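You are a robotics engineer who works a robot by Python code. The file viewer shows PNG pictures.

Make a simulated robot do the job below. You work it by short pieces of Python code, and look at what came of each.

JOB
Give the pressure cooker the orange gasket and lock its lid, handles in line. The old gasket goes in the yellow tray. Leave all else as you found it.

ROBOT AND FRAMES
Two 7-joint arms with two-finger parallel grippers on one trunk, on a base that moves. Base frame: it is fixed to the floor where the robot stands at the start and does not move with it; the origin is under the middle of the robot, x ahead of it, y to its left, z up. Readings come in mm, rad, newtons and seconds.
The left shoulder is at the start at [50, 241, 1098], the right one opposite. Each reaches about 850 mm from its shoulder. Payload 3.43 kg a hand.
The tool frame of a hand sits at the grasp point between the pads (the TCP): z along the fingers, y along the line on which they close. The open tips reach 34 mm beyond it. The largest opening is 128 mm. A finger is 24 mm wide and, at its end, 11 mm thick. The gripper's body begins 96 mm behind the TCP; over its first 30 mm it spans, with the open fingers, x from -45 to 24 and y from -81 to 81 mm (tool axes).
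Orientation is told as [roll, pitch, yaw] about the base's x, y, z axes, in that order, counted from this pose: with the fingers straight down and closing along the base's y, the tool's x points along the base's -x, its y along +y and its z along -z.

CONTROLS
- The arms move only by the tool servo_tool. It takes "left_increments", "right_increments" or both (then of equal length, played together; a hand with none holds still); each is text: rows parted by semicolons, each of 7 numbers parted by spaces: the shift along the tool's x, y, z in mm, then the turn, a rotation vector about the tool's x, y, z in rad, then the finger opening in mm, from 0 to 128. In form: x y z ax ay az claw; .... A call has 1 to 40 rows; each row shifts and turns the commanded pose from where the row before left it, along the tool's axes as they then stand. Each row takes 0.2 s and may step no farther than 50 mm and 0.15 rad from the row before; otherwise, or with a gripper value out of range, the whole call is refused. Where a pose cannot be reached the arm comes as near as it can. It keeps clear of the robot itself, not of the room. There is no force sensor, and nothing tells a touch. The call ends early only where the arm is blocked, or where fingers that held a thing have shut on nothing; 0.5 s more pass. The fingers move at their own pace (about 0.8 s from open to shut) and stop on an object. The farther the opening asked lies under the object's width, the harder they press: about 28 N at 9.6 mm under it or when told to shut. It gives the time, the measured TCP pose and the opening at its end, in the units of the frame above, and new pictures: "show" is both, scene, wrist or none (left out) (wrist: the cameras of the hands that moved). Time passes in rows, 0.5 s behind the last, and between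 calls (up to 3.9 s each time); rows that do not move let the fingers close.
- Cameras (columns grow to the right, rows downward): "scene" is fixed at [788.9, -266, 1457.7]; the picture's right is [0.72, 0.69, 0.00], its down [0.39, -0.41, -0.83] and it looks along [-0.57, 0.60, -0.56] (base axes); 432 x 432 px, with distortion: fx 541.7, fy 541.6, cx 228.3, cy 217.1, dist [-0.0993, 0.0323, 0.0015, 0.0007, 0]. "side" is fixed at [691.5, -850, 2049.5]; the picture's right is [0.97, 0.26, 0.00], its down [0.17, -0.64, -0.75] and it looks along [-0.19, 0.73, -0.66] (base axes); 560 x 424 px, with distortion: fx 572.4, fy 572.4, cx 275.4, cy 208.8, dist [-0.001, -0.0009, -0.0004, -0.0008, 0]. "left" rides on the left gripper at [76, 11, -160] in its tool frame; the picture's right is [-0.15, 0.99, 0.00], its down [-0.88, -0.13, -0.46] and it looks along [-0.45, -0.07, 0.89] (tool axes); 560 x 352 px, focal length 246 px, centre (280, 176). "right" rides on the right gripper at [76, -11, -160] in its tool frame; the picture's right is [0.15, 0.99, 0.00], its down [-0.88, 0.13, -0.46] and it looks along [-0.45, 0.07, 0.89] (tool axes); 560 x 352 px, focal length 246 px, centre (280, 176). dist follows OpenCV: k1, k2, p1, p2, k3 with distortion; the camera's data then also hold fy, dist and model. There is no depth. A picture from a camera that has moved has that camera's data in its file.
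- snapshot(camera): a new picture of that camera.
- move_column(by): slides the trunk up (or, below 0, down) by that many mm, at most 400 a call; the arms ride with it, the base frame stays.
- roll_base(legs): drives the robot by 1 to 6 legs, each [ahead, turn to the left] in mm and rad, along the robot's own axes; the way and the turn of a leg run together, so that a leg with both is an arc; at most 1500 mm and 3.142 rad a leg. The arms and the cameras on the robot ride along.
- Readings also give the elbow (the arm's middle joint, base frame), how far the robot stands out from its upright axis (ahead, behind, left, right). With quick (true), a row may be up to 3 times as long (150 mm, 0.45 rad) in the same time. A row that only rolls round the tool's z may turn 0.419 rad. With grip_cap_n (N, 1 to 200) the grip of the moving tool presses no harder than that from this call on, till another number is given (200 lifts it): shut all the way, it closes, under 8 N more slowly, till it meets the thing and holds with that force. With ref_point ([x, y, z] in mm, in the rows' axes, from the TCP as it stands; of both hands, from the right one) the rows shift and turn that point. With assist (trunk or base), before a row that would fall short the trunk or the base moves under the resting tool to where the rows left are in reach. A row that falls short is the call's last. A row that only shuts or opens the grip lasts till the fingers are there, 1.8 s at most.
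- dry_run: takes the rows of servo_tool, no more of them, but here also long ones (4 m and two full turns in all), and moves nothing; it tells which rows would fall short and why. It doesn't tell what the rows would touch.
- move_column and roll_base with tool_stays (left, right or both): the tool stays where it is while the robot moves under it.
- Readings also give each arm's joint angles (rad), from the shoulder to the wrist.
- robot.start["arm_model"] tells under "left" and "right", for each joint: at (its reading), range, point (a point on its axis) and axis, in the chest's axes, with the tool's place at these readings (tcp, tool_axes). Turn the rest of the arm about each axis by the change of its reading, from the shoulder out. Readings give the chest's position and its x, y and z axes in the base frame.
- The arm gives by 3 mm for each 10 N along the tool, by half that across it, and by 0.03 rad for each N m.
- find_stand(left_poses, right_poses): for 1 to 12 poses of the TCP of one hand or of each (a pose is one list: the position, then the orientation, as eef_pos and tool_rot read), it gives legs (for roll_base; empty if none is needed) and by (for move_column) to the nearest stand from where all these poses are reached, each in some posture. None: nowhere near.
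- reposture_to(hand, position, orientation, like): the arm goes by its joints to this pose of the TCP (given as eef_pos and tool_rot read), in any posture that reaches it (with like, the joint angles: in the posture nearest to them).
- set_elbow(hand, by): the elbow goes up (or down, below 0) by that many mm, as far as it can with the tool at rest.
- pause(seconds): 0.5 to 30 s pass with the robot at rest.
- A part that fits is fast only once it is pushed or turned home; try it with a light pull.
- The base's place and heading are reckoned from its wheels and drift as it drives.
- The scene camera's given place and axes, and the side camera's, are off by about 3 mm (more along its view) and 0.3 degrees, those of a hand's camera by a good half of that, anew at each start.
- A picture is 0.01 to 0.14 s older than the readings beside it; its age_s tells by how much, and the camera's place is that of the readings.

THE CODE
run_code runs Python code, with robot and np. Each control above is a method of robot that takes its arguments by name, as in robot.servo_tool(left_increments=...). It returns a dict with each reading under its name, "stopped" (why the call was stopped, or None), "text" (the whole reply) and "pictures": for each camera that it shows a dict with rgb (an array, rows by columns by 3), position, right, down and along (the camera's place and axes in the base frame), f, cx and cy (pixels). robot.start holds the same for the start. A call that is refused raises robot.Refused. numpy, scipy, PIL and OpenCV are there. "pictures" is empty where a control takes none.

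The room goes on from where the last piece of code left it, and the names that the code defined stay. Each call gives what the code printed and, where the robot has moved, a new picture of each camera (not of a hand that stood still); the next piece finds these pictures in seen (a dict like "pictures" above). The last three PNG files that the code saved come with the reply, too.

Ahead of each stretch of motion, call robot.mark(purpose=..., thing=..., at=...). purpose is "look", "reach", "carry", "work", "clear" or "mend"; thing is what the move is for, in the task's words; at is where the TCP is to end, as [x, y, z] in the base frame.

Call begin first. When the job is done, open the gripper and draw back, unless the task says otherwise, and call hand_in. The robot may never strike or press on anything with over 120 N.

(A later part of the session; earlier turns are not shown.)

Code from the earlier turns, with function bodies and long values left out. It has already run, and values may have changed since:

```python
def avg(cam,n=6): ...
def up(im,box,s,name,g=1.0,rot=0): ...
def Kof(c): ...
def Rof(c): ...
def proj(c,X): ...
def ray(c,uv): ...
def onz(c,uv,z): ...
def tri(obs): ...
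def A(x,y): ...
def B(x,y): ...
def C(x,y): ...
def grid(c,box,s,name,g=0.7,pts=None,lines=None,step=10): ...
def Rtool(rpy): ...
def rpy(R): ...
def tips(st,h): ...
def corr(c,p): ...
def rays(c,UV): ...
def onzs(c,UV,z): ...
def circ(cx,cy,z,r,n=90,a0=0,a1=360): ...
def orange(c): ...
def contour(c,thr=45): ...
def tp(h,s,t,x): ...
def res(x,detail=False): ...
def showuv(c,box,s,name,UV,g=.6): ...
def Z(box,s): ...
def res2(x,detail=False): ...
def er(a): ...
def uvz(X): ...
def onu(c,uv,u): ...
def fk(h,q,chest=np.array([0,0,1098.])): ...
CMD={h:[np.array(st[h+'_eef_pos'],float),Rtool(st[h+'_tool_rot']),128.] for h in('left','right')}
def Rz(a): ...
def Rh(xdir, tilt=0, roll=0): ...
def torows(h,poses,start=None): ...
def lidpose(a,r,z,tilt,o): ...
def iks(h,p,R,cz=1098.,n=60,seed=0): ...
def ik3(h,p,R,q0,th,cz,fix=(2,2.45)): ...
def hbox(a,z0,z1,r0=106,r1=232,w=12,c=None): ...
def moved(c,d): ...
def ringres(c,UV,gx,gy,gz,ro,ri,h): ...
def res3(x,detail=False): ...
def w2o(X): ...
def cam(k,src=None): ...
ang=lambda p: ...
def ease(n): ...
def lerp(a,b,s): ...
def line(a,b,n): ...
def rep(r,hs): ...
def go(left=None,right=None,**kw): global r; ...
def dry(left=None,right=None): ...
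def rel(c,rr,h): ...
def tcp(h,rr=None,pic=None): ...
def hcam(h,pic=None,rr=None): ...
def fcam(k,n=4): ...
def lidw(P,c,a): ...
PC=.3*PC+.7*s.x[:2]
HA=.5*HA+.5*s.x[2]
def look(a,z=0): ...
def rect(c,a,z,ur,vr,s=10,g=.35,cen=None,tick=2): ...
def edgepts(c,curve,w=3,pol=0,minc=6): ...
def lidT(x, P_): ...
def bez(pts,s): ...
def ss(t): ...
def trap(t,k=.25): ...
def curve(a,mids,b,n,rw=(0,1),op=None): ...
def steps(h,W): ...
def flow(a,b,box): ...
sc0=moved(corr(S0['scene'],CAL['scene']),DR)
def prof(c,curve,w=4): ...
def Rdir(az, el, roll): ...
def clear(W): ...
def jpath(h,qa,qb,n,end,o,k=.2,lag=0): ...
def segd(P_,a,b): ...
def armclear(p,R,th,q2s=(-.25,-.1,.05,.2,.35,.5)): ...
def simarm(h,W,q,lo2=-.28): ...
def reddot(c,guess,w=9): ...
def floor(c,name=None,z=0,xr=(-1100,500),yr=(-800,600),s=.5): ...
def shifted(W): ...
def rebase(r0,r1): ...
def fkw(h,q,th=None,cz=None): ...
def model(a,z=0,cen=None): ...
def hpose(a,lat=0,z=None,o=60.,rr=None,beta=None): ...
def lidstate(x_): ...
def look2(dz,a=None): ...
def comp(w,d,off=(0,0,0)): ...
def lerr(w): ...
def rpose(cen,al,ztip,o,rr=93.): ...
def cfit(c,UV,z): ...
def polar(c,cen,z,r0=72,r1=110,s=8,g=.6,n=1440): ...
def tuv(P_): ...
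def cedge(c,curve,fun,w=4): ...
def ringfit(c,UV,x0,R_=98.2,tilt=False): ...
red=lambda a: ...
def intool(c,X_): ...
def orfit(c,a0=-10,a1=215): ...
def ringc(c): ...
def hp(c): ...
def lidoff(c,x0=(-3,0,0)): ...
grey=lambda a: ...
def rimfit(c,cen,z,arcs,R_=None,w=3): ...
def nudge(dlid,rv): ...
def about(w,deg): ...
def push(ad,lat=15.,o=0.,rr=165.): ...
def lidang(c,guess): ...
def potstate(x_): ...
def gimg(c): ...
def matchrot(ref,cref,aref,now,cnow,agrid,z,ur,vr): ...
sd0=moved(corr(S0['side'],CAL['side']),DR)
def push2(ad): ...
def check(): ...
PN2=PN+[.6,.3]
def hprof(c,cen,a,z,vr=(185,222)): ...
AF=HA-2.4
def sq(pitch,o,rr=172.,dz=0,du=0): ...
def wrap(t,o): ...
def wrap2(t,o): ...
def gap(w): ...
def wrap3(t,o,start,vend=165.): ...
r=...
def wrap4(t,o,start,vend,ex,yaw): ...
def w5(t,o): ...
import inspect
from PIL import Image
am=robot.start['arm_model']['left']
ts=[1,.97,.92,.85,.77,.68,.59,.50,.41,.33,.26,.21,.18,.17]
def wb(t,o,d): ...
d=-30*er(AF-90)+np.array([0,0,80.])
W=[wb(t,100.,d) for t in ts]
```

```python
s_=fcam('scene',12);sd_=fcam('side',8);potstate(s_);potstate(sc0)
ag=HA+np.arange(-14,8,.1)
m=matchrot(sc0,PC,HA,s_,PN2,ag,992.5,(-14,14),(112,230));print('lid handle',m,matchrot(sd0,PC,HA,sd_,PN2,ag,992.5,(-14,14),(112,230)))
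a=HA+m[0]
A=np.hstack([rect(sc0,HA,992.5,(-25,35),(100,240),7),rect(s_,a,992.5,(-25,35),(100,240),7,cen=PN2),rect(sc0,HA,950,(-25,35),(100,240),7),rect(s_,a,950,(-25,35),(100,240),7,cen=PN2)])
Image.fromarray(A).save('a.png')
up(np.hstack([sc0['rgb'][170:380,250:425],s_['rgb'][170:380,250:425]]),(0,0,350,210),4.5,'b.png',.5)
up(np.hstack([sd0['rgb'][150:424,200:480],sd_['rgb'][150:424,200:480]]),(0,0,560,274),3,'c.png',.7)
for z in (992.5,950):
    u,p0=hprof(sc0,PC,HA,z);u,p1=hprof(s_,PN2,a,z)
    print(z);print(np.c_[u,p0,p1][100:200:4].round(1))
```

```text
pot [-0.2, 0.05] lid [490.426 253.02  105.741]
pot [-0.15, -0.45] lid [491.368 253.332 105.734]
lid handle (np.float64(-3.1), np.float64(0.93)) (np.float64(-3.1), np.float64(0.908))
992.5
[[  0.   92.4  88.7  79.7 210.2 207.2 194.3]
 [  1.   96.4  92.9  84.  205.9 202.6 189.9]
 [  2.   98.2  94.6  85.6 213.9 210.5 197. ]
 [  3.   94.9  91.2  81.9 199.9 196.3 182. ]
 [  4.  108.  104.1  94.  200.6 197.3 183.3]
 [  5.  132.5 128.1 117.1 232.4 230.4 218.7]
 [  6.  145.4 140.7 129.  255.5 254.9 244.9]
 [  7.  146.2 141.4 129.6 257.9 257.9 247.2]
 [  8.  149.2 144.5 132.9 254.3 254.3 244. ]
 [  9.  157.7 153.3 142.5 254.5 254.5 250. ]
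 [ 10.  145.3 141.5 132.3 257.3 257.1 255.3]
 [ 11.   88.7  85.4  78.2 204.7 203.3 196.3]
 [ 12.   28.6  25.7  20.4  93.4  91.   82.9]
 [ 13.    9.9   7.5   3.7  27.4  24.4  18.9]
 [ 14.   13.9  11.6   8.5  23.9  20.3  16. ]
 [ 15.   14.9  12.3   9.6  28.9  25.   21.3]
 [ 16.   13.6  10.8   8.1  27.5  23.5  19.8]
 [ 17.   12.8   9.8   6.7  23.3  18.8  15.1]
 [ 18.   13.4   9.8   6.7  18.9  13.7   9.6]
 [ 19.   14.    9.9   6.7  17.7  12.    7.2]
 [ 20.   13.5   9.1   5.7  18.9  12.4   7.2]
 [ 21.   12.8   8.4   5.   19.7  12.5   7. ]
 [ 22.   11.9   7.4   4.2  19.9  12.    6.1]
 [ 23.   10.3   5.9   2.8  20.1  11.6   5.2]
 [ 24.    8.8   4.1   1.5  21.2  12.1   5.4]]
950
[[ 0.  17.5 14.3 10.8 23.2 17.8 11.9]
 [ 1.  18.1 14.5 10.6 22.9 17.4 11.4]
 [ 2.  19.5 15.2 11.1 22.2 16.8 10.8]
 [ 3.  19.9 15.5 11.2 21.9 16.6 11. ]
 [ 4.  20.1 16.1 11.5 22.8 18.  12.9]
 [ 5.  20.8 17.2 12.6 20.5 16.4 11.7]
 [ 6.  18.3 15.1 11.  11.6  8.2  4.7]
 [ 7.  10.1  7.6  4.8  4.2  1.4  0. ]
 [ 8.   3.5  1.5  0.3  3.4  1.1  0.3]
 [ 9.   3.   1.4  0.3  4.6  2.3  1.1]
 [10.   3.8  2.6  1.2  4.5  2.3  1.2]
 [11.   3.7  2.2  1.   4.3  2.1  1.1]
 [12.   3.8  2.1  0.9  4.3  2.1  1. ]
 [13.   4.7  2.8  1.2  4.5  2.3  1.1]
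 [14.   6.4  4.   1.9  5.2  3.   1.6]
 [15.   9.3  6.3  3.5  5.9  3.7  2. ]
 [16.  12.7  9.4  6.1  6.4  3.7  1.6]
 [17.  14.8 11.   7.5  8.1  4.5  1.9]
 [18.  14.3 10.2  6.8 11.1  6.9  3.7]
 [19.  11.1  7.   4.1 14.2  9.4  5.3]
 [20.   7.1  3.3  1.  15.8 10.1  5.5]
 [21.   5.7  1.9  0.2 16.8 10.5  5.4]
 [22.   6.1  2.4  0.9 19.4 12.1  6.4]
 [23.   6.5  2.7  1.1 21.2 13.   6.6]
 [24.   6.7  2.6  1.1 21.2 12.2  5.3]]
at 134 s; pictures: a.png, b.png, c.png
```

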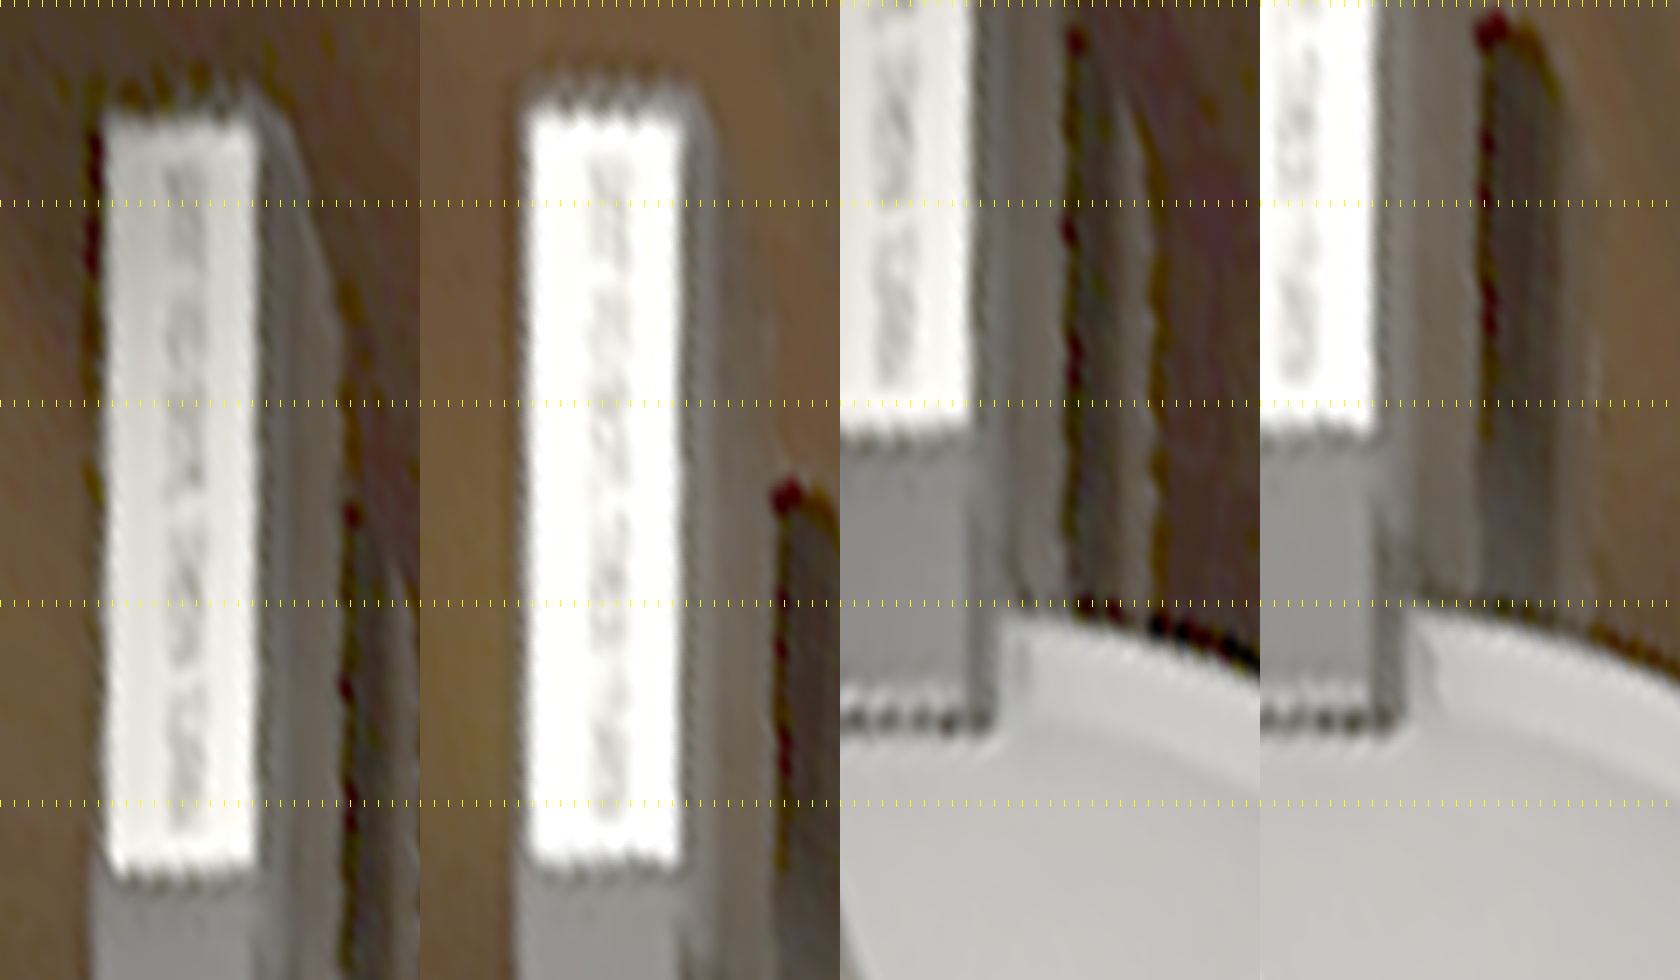

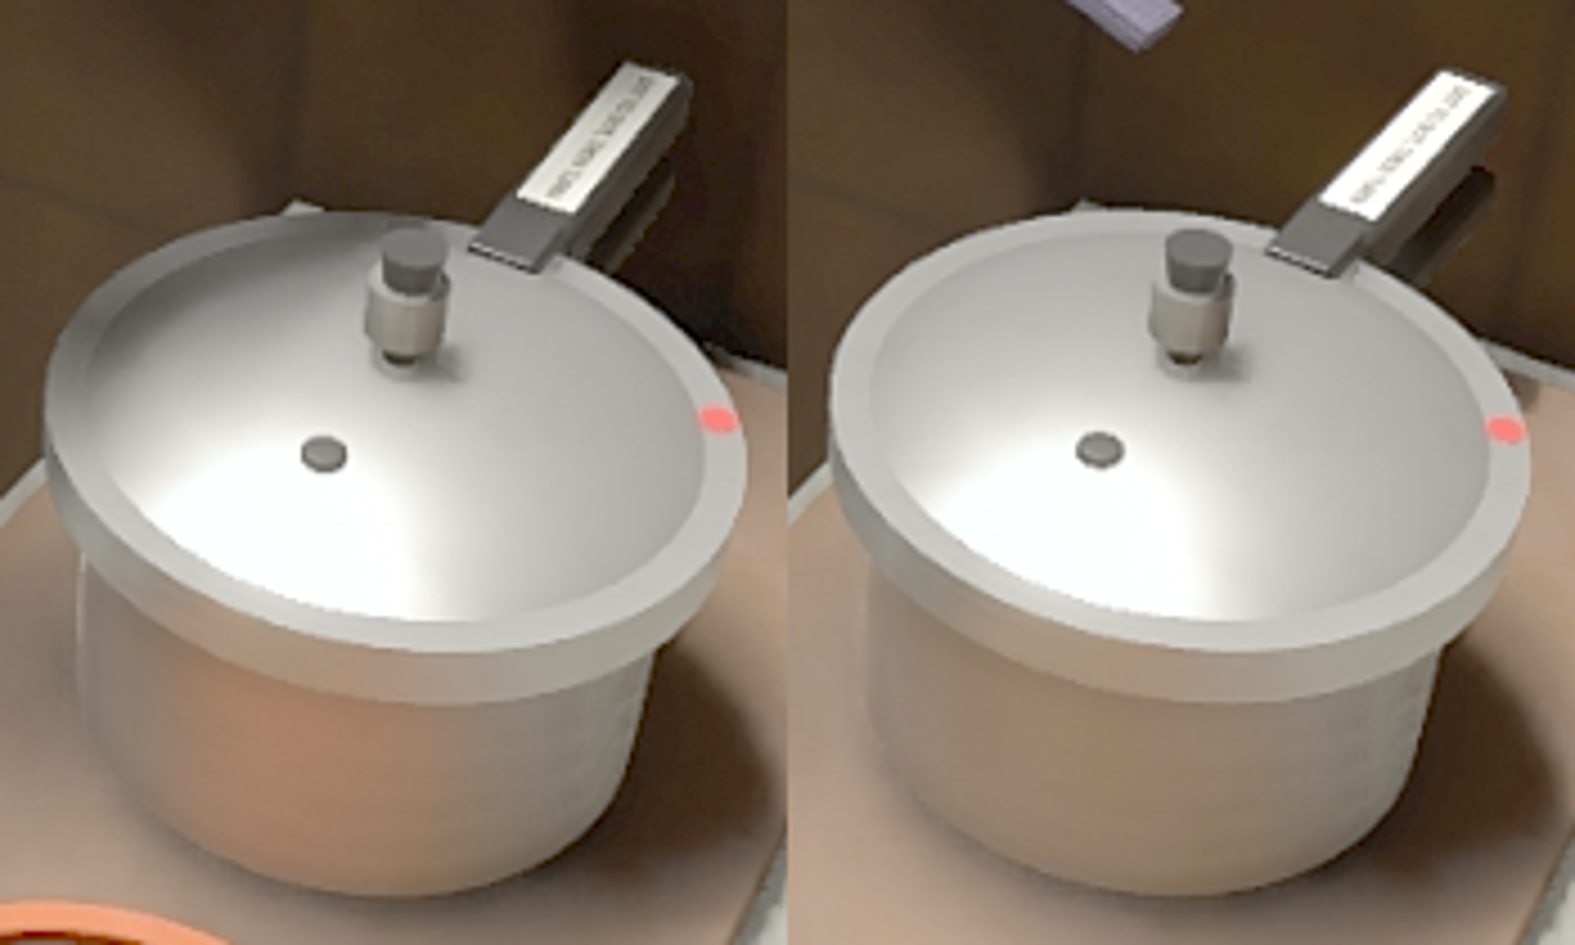

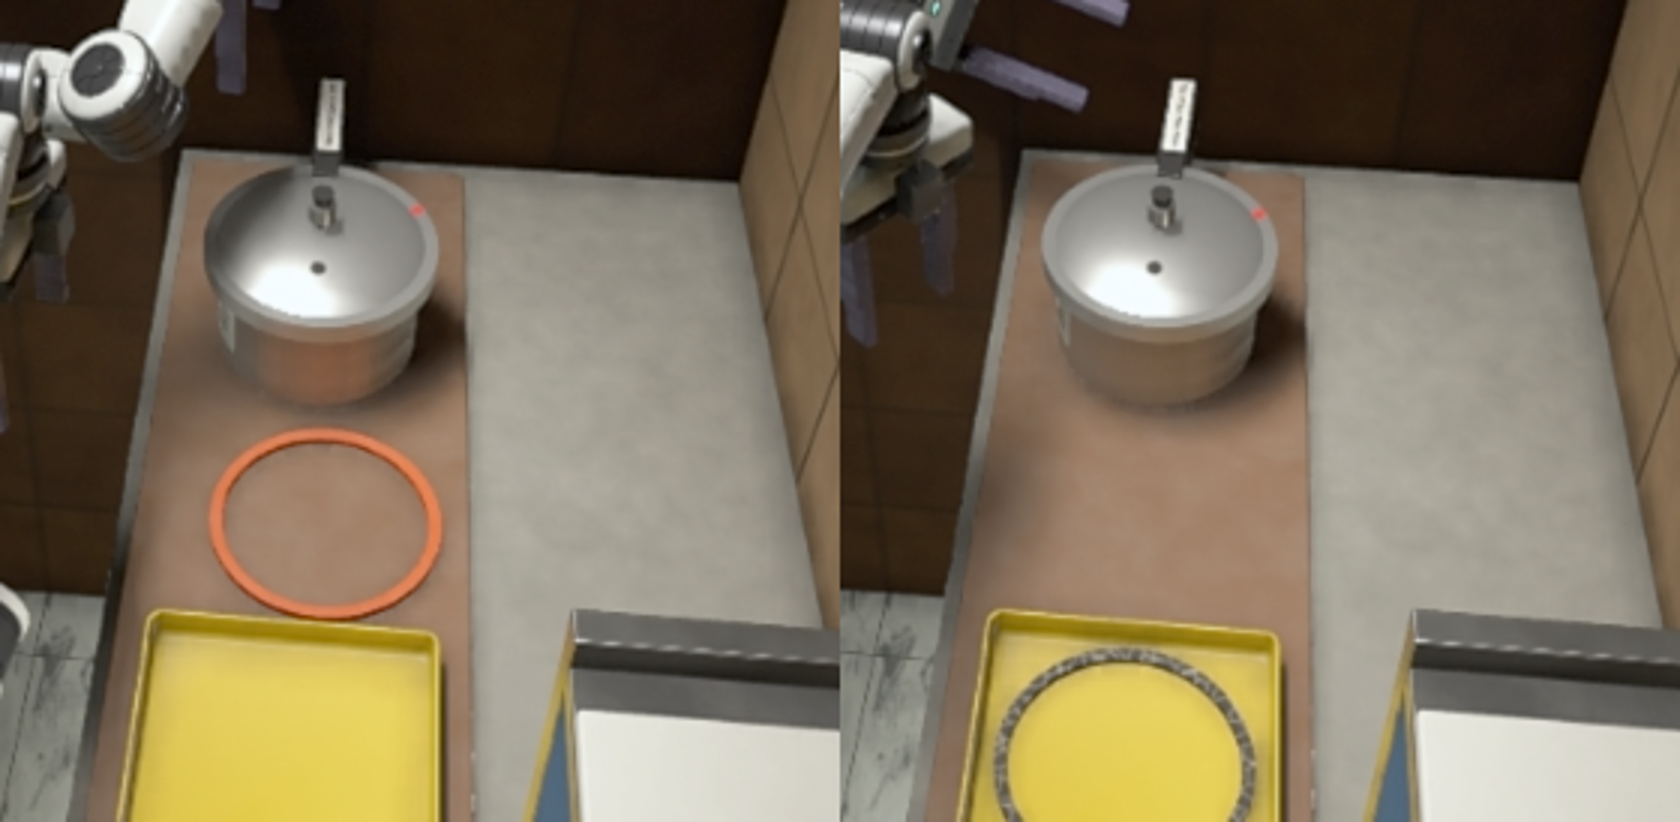

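```python
import linecache,re
fn=inspect.getsourcefile(go) or go.__code__.co_filename
print(go.__code__.co_filename, wb.__code__.co_filename)
pre=re.sub(r'\d+.*$','',go.__code__.co_filename)
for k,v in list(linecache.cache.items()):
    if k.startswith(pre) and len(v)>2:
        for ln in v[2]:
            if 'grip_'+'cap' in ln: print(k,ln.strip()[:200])
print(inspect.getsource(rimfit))
for nm,c0,c1 in(('scene',sc0,s_),('side',sd0,sd_)):
    arcs=[(0,25),(60,80),(180,235),(270,355)]
    print(nm,rimfit(c0,PC-1.5,984.8,arcs)[0],rimfit(c1,PC-1.5,984.8,arcs)[0])
L=hcam('left');grid(L,(270,0,420,200),5.5,'c.png',.4,step=20)
```

```text
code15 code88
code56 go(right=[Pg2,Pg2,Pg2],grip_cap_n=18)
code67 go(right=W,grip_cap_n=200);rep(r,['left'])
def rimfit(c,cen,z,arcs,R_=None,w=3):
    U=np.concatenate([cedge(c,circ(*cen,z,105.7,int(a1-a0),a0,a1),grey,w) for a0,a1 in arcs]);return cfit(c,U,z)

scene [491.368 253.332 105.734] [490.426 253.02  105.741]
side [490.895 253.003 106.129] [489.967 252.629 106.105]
at 134 s; pictures: c.png
```

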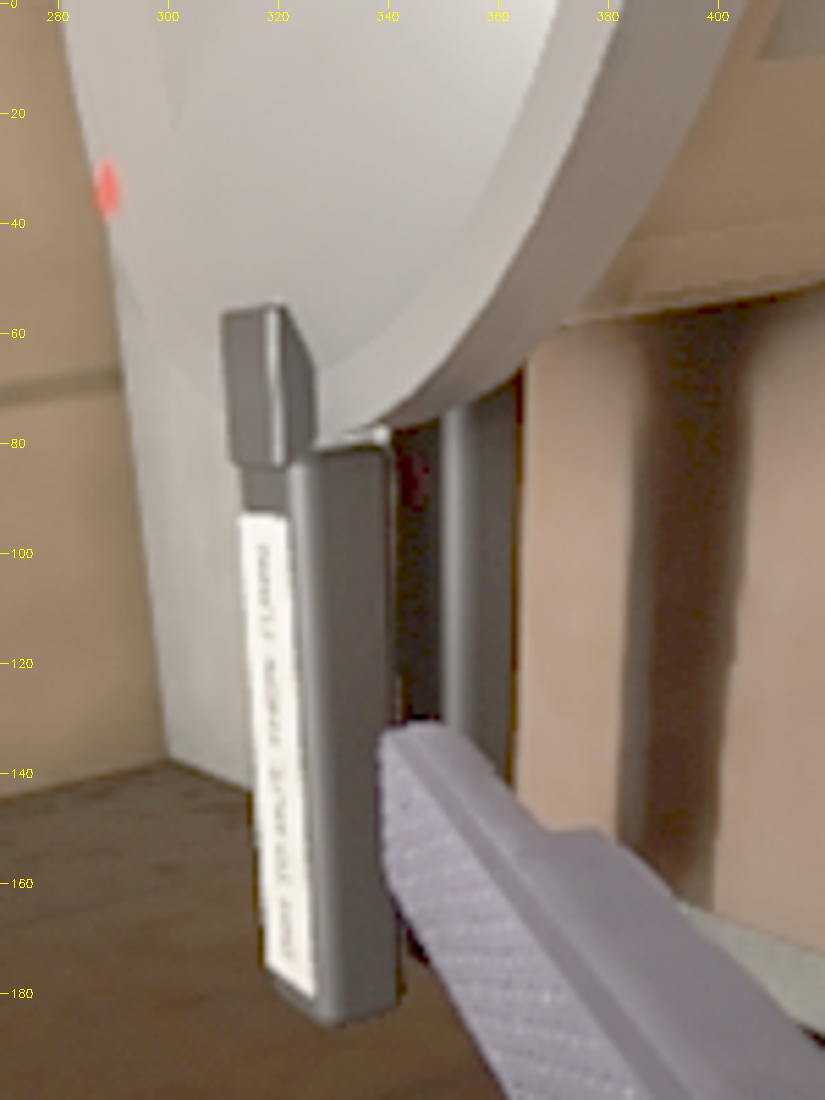

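Request:
hand_in()

```text
Handed in.
```

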